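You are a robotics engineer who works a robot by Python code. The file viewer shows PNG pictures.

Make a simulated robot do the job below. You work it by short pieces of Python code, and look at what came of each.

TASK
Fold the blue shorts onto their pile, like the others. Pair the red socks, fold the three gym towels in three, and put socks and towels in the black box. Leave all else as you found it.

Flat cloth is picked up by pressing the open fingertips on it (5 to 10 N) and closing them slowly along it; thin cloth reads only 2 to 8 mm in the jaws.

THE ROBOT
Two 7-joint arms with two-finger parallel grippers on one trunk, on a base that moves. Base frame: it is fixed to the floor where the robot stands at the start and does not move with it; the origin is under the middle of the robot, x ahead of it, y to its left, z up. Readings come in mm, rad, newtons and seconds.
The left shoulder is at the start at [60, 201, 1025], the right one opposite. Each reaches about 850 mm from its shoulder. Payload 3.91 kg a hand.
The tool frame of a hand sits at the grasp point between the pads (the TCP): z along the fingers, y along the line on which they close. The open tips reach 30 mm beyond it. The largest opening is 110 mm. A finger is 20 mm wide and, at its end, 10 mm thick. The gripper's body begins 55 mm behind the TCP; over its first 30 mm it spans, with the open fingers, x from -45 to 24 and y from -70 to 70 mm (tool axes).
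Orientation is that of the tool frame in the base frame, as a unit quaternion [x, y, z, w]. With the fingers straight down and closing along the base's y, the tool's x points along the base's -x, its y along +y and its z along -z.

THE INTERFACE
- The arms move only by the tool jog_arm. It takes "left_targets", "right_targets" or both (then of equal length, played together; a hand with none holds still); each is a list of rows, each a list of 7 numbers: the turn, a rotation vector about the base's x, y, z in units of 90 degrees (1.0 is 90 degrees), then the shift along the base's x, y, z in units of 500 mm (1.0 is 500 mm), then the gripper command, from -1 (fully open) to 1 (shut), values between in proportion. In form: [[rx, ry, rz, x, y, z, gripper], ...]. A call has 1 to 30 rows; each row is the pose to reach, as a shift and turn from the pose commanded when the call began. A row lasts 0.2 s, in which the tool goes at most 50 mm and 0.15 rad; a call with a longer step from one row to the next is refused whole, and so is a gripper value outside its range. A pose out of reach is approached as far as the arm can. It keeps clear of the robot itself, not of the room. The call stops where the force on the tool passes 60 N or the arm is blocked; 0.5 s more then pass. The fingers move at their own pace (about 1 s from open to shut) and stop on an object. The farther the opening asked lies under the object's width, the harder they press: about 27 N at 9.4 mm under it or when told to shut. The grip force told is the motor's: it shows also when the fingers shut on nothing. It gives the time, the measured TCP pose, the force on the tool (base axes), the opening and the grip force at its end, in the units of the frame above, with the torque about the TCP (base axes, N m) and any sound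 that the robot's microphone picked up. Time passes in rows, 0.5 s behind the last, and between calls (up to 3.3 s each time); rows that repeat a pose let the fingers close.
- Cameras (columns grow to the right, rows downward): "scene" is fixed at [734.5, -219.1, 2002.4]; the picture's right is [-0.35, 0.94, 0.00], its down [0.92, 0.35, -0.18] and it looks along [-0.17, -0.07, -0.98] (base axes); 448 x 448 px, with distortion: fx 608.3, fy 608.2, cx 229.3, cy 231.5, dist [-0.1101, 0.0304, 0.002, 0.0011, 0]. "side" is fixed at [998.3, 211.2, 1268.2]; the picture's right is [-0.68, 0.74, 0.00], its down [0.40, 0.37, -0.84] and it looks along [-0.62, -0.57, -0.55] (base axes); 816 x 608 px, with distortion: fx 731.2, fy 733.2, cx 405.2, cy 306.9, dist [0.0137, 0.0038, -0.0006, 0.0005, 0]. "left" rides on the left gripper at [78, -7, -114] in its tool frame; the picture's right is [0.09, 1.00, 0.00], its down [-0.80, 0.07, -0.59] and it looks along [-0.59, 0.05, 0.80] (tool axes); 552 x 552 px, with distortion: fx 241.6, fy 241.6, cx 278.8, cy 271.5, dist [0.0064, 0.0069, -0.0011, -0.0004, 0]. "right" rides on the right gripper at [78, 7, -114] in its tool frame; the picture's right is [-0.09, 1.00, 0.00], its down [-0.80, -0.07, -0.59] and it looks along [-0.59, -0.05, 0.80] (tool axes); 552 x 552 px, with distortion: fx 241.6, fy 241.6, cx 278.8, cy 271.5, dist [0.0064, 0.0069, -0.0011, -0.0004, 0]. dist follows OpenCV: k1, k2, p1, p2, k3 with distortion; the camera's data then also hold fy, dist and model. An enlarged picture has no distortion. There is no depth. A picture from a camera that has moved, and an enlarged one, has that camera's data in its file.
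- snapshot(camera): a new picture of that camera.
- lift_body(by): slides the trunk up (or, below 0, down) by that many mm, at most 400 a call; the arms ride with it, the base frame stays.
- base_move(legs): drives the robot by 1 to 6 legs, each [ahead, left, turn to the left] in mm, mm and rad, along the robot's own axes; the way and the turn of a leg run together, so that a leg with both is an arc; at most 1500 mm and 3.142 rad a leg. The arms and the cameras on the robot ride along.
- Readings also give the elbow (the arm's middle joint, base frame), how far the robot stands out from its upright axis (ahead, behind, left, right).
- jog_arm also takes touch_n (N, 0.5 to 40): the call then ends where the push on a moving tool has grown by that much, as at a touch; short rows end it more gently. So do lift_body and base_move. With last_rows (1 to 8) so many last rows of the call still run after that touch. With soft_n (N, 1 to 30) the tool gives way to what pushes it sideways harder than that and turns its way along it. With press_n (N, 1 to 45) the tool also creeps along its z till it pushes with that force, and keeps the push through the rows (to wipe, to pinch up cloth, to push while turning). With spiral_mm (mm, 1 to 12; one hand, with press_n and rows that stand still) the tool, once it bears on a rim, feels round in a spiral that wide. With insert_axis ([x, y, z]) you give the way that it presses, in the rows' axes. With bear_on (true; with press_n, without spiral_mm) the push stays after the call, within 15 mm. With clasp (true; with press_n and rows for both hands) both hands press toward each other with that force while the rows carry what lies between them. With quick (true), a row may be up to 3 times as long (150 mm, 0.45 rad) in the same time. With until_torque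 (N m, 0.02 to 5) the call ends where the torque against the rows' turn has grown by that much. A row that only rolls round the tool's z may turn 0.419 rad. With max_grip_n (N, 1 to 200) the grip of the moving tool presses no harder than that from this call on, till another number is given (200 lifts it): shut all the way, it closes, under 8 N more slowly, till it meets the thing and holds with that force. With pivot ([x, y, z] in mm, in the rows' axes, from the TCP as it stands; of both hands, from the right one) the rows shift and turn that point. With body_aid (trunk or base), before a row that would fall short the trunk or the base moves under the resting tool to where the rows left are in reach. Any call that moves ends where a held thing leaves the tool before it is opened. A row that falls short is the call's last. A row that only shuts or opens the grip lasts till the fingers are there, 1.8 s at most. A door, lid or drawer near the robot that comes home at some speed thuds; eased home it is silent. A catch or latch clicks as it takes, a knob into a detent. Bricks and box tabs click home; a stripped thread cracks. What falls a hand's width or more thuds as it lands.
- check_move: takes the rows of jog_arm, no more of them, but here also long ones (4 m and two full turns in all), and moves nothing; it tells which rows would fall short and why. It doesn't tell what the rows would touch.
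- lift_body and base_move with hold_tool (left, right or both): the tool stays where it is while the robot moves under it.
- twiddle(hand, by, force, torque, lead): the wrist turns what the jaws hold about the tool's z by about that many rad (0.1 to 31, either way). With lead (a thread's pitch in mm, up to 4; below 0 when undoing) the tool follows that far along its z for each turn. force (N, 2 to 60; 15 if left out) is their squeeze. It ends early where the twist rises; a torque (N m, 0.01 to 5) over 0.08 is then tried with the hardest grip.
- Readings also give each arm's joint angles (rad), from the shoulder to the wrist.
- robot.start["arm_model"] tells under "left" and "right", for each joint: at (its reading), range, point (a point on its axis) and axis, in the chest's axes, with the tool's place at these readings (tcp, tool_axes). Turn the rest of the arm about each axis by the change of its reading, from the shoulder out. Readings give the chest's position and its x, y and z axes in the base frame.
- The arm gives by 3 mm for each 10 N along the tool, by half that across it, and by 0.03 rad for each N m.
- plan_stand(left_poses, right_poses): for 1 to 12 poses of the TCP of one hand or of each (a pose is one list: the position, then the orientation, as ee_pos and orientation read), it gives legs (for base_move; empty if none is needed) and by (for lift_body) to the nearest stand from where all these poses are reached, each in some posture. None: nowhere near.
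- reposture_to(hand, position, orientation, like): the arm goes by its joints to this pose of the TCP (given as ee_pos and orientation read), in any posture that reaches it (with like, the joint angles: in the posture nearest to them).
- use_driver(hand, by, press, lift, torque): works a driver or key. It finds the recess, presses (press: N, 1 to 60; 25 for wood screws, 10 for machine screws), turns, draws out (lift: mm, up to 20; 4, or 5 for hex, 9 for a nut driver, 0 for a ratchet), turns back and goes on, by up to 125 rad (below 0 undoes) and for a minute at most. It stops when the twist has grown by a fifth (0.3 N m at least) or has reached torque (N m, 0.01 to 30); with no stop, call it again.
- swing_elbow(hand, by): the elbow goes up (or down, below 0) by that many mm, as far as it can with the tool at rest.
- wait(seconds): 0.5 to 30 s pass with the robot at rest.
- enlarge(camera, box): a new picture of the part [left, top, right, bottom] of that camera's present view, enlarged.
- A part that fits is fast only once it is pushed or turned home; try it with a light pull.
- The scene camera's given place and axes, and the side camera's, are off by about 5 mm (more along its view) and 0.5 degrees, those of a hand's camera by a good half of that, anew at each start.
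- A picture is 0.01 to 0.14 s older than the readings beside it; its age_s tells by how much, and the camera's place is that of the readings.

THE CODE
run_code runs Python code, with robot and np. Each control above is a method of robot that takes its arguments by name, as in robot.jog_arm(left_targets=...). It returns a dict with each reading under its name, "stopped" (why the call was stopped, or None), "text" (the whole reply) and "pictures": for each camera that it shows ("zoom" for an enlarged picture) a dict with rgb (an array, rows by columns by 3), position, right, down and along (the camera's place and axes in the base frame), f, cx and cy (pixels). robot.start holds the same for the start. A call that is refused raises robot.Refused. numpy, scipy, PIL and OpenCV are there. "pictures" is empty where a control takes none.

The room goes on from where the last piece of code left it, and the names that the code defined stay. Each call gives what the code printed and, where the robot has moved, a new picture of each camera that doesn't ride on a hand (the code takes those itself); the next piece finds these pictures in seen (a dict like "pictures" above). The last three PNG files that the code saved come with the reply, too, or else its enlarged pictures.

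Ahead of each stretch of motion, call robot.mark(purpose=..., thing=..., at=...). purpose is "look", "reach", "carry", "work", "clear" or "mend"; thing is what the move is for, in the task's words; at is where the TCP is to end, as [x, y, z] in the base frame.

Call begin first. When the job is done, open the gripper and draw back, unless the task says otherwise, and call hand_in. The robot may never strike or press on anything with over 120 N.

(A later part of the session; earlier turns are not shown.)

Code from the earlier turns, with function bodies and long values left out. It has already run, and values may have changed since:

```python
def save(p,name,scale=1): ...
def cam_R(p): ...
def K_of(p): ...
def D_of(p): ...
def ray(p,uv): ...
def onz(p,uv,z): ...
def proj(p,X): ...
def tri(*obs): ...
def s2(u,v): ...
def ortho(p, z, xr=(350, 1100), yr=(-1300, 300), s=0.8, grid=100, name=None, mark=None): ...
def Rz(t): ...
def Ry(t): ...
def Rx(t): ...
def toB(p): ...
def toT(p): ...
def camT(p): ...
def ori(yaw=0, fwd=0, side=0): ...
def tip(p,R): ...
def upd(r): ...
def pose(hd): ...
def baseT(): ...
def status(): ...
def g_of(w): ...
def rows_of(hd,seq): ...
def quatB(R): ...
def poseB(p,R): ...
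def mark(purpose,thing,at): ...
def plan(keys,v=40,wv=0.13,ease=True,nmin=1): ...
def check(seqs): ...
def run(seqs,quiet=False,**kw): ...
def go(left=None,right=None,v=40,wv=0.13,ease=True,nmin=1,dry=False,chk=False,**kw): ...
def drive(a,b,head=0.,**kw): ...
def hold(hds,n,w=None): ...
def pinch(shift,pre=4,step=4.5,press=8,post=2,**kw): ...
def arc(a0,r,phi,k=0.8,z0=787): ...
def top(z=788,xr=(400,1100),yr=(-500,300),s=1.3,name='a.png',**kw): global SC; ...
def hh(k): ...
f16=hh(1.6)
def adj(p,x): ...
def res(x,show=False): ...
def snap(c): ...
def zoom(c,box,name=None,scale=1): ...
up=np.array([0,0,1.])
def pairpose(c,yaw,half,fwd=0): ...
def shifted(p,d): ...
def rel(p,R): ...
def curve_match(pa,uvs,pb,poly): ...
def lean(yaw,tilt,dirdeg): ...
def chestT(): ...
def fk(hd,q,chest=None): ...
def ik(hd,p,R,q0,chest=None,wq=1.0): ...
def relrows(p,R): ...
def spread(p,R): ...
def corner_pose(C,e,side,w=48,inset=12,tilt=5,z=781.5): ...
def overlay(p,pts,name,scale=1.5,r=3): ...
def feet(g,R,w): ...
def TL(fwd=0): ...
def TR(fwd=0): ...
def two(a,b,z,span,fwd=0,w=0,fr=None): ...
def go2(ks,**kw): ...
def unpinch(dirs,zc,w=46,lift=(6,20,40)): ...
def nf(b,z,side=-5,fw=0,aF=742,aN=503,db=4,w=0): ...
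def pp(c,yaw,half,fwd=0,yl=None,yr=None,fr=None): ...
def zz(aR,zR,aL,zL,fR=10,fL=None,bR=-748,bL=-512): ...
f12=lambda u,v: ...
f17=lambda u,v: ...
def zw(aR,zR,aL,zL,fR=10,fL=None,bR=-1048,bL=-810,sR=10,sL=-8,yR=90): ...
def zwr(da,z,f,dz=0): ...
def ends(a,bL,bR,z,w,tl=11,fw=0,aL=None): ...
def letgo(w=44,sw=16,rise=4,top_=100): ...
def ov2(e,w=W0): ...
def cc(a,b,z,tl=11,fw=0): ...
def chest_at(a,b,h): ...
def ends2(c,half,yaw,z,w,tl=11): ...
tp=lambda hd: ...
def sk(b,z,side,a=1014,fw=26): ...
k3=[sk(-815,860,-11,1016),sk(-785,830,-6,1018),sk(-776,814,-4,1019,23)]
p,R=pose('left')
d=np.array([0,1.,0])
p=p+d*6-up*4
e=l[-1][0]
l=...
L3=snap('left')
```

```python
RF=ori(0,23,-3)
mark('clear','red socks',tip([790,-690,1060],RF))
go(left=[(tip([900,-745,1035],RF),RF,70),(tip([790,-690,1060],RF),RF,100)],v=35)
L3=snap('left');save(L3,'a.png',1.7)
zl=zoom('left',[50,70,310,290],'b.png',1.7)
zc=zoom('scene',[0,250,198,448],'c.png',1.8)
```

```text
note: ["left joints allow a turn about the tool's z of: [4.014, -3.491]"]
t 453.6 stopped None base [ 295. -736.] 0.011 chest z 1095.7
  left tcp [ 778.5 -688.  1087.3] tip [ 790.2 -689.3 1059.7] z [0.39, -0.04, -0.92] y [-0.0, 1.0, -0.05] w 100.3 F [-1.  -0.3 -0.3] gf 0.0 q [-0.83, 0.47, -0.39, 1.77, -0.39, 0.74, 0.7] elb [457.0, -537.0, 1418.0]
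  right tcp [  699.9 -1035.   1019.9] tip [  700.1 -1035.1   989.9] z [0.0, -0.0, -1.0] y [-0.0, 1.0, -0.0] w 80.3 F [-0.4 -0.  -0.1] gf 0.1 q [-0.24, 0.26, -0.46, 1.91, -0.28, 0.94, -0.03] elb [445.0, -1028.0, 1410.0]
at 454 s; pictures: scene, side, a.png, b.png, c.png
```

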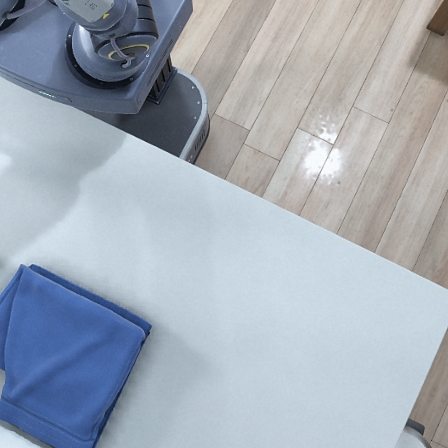

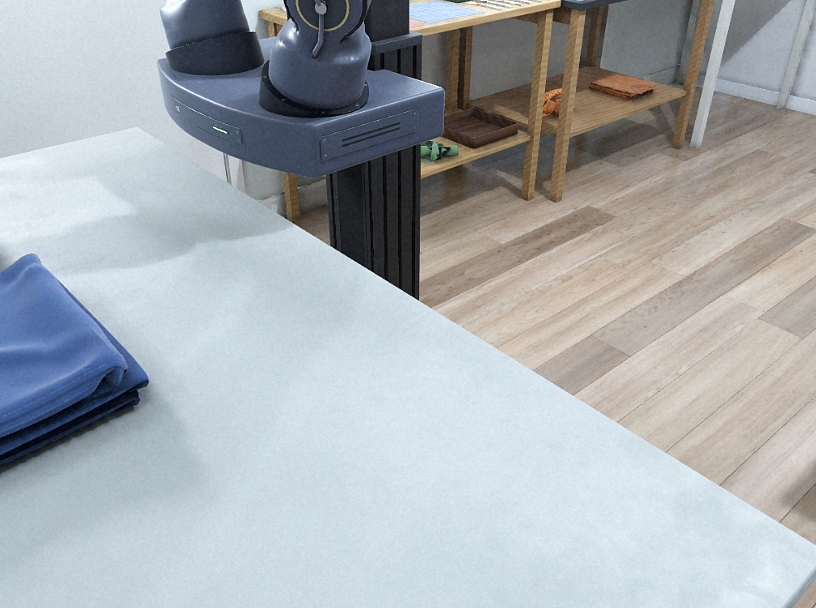

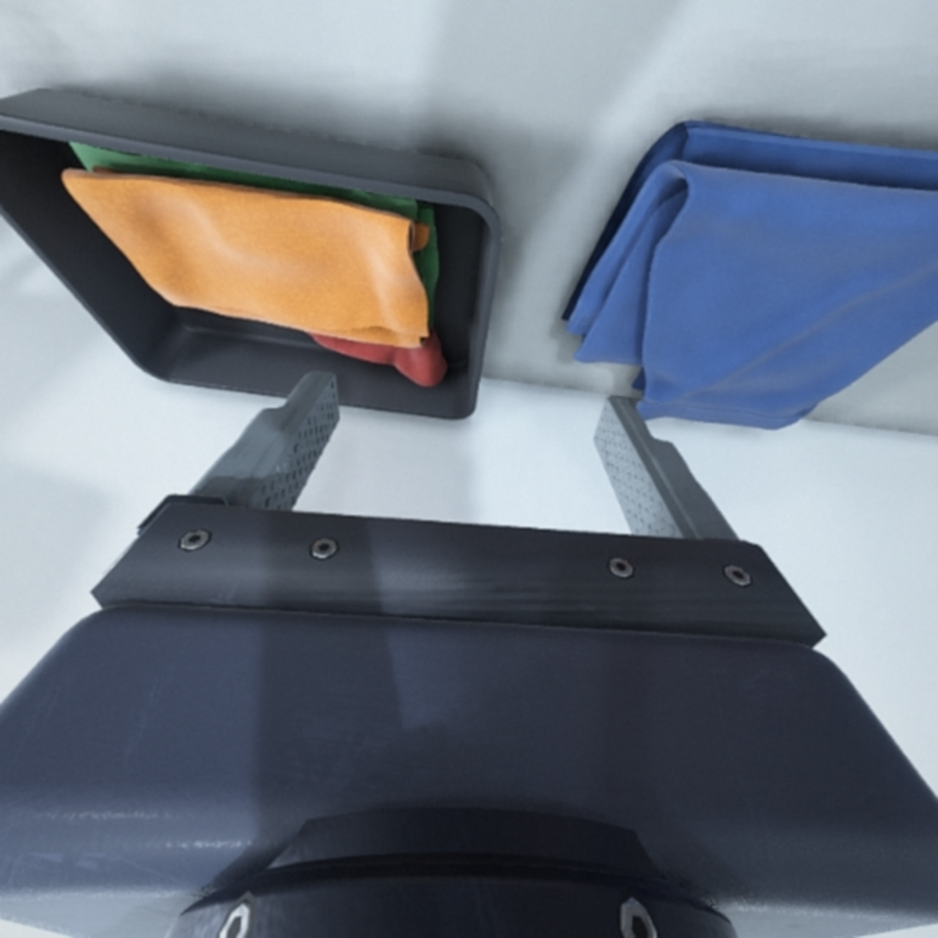

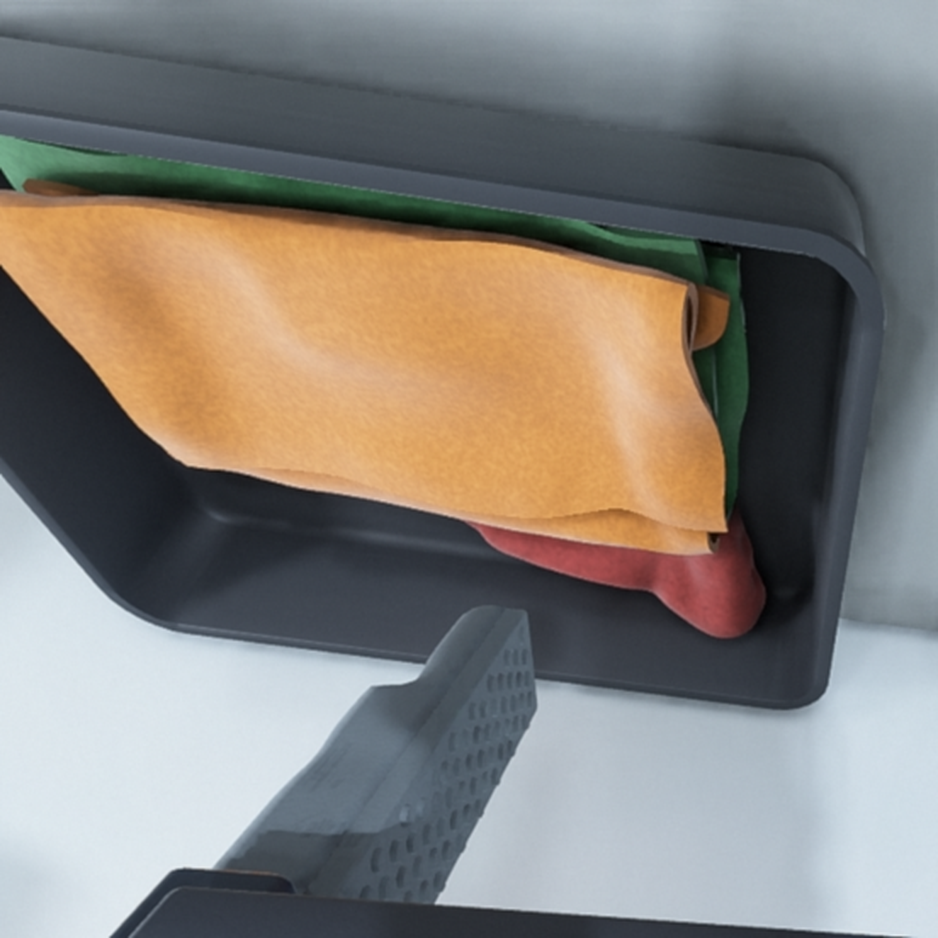

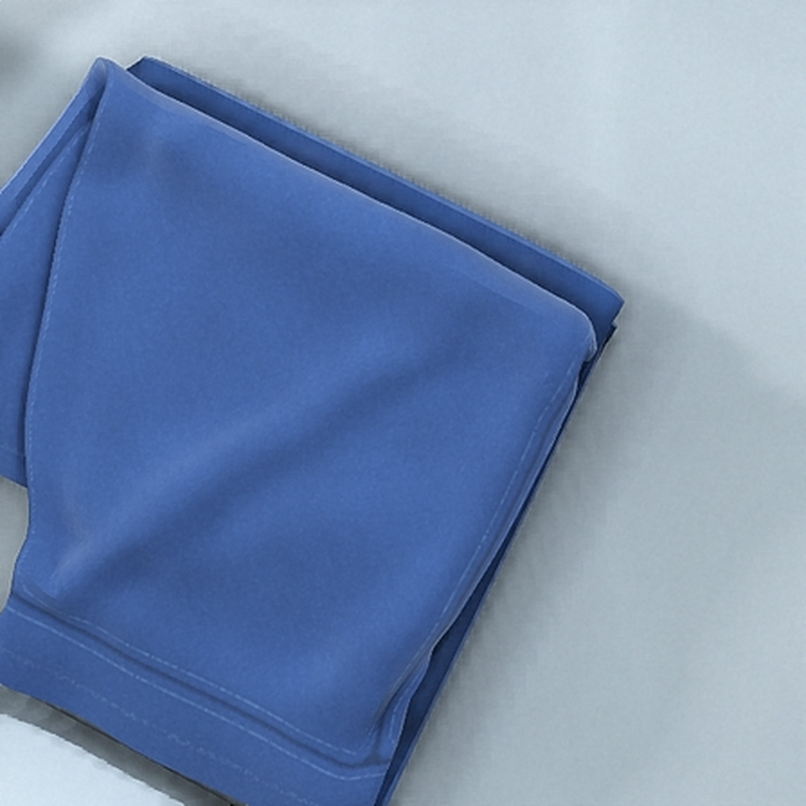

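```python
def ona(p,uv,a):
    d=ray(p,uv)[0];o=np.array(p['position'],float);return (o+d*(a-o[0])/d[0]).round()
for uv in((10,192),(200,205),(400,226),(520,241),(620,265),(685,283)): print('orange near',ona(zl,f17(*uv),850))
for uv,a in(((188,465),972),((330,493),984),((500,527),987),((700,553),980)): print('orange far',ona(zl,f17(*uv),a))
print('green near',ona(zl,f17(600,228),839),ona(zl,f17(697,242),843))
print('rim',onz(zl,[f17(300,150),f17(750,213),f17(876,330),f17(830,650),f17(750,706),f17(200,632)],858).round())
R3=snap('right');zr=zoom('right',[250,210,552,350],'a.png',2)
zn=zoom('left',[200,120,280,230],'b.png',1.6)
```

```text
orange near [  850. -1004.   833.]
orange near [ 850. -939.  826.]
orange near [ 850. -866.  823.]
orange near [ 850. -821.  823.]
orange near [ 850. -782.  830.]
orange near [ 850. -757.  836.]
orange far [  972. -1006.   830.]
orange far [ 984. -944.  825.]
orange far [ 987. -859.  832.]
orange far [ 980. -756.  840.]
green near [ 839. -789.  827.] [ 843. -755.  821.]
rim [[  811.  -873.   858.]
 [  812.  -730.   858.]
 [  845.  -685.   858.]
 [ 1020.  -687.   858.]
 [ 1078.  -728.   858.]
 [ 1067. -1038.   858.]]
at 454 s; pictures: a.png, b.png
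```

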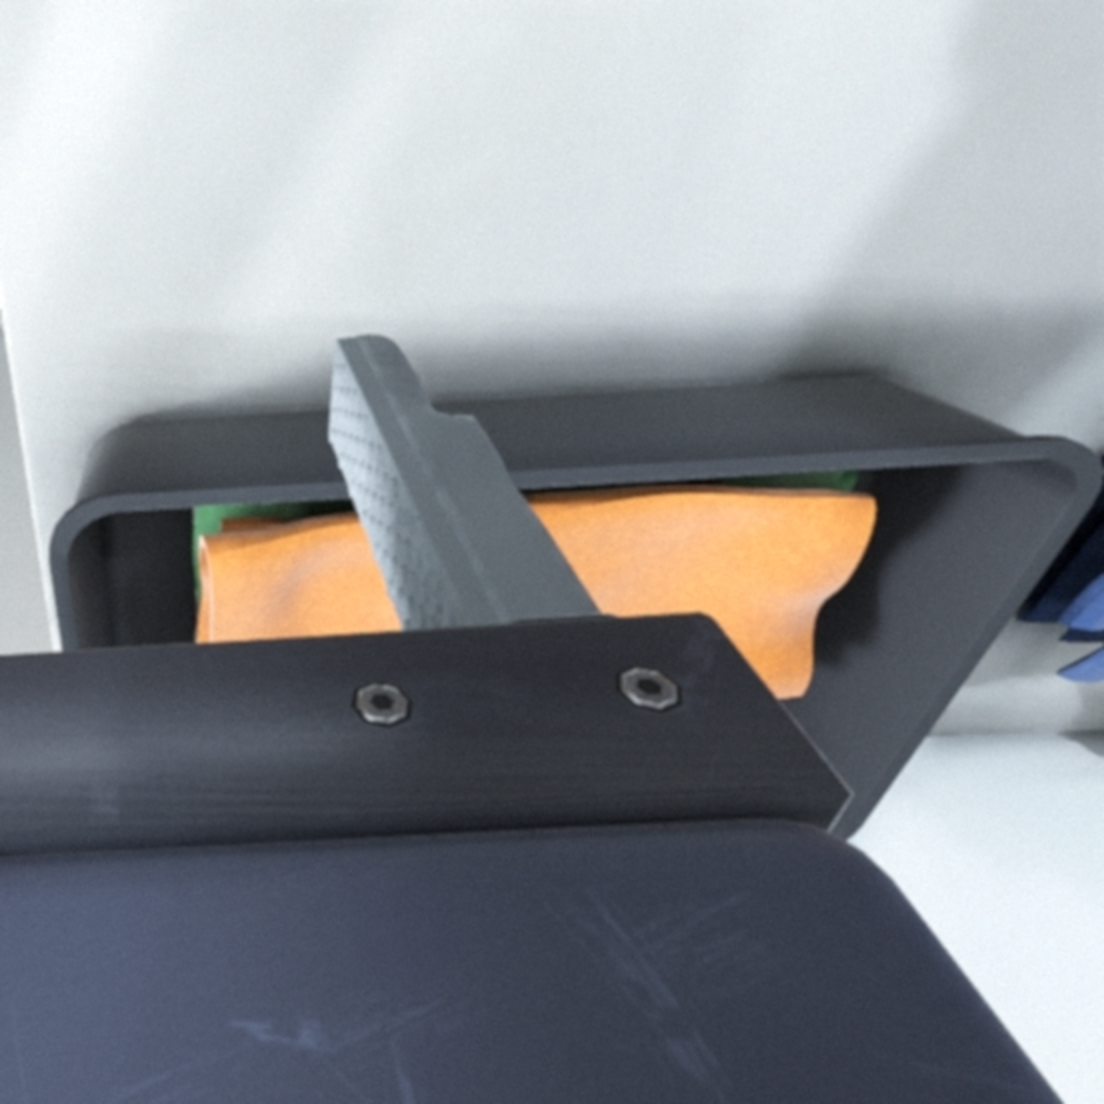

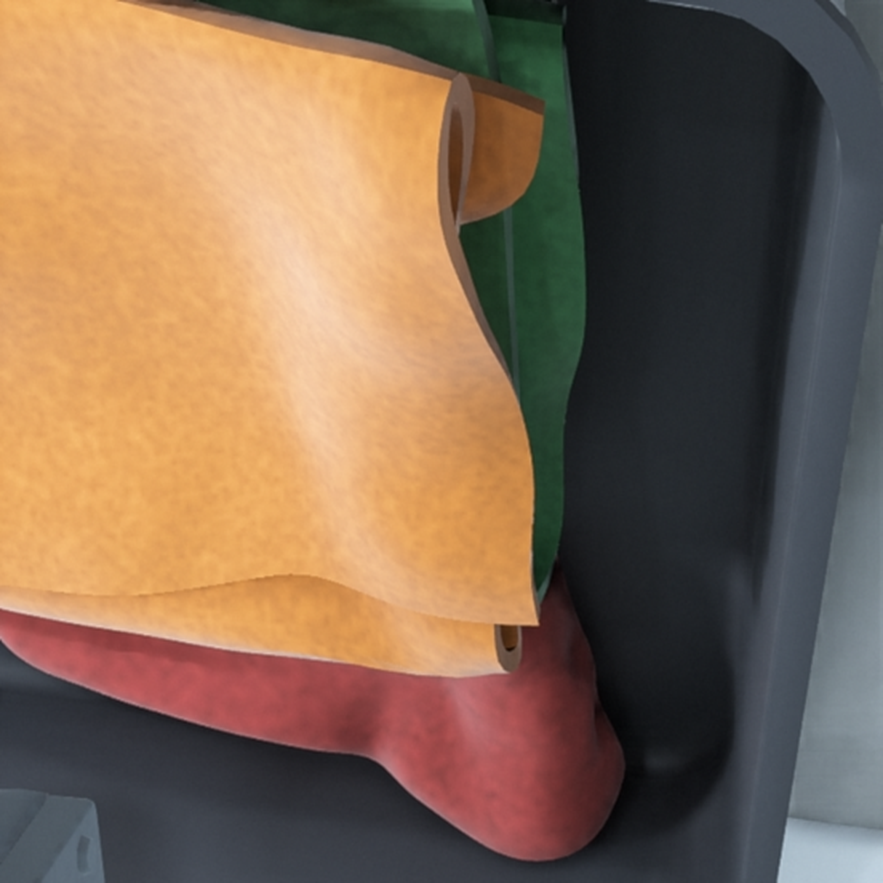

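Request:
hand_in()

```text
Handed in.
```

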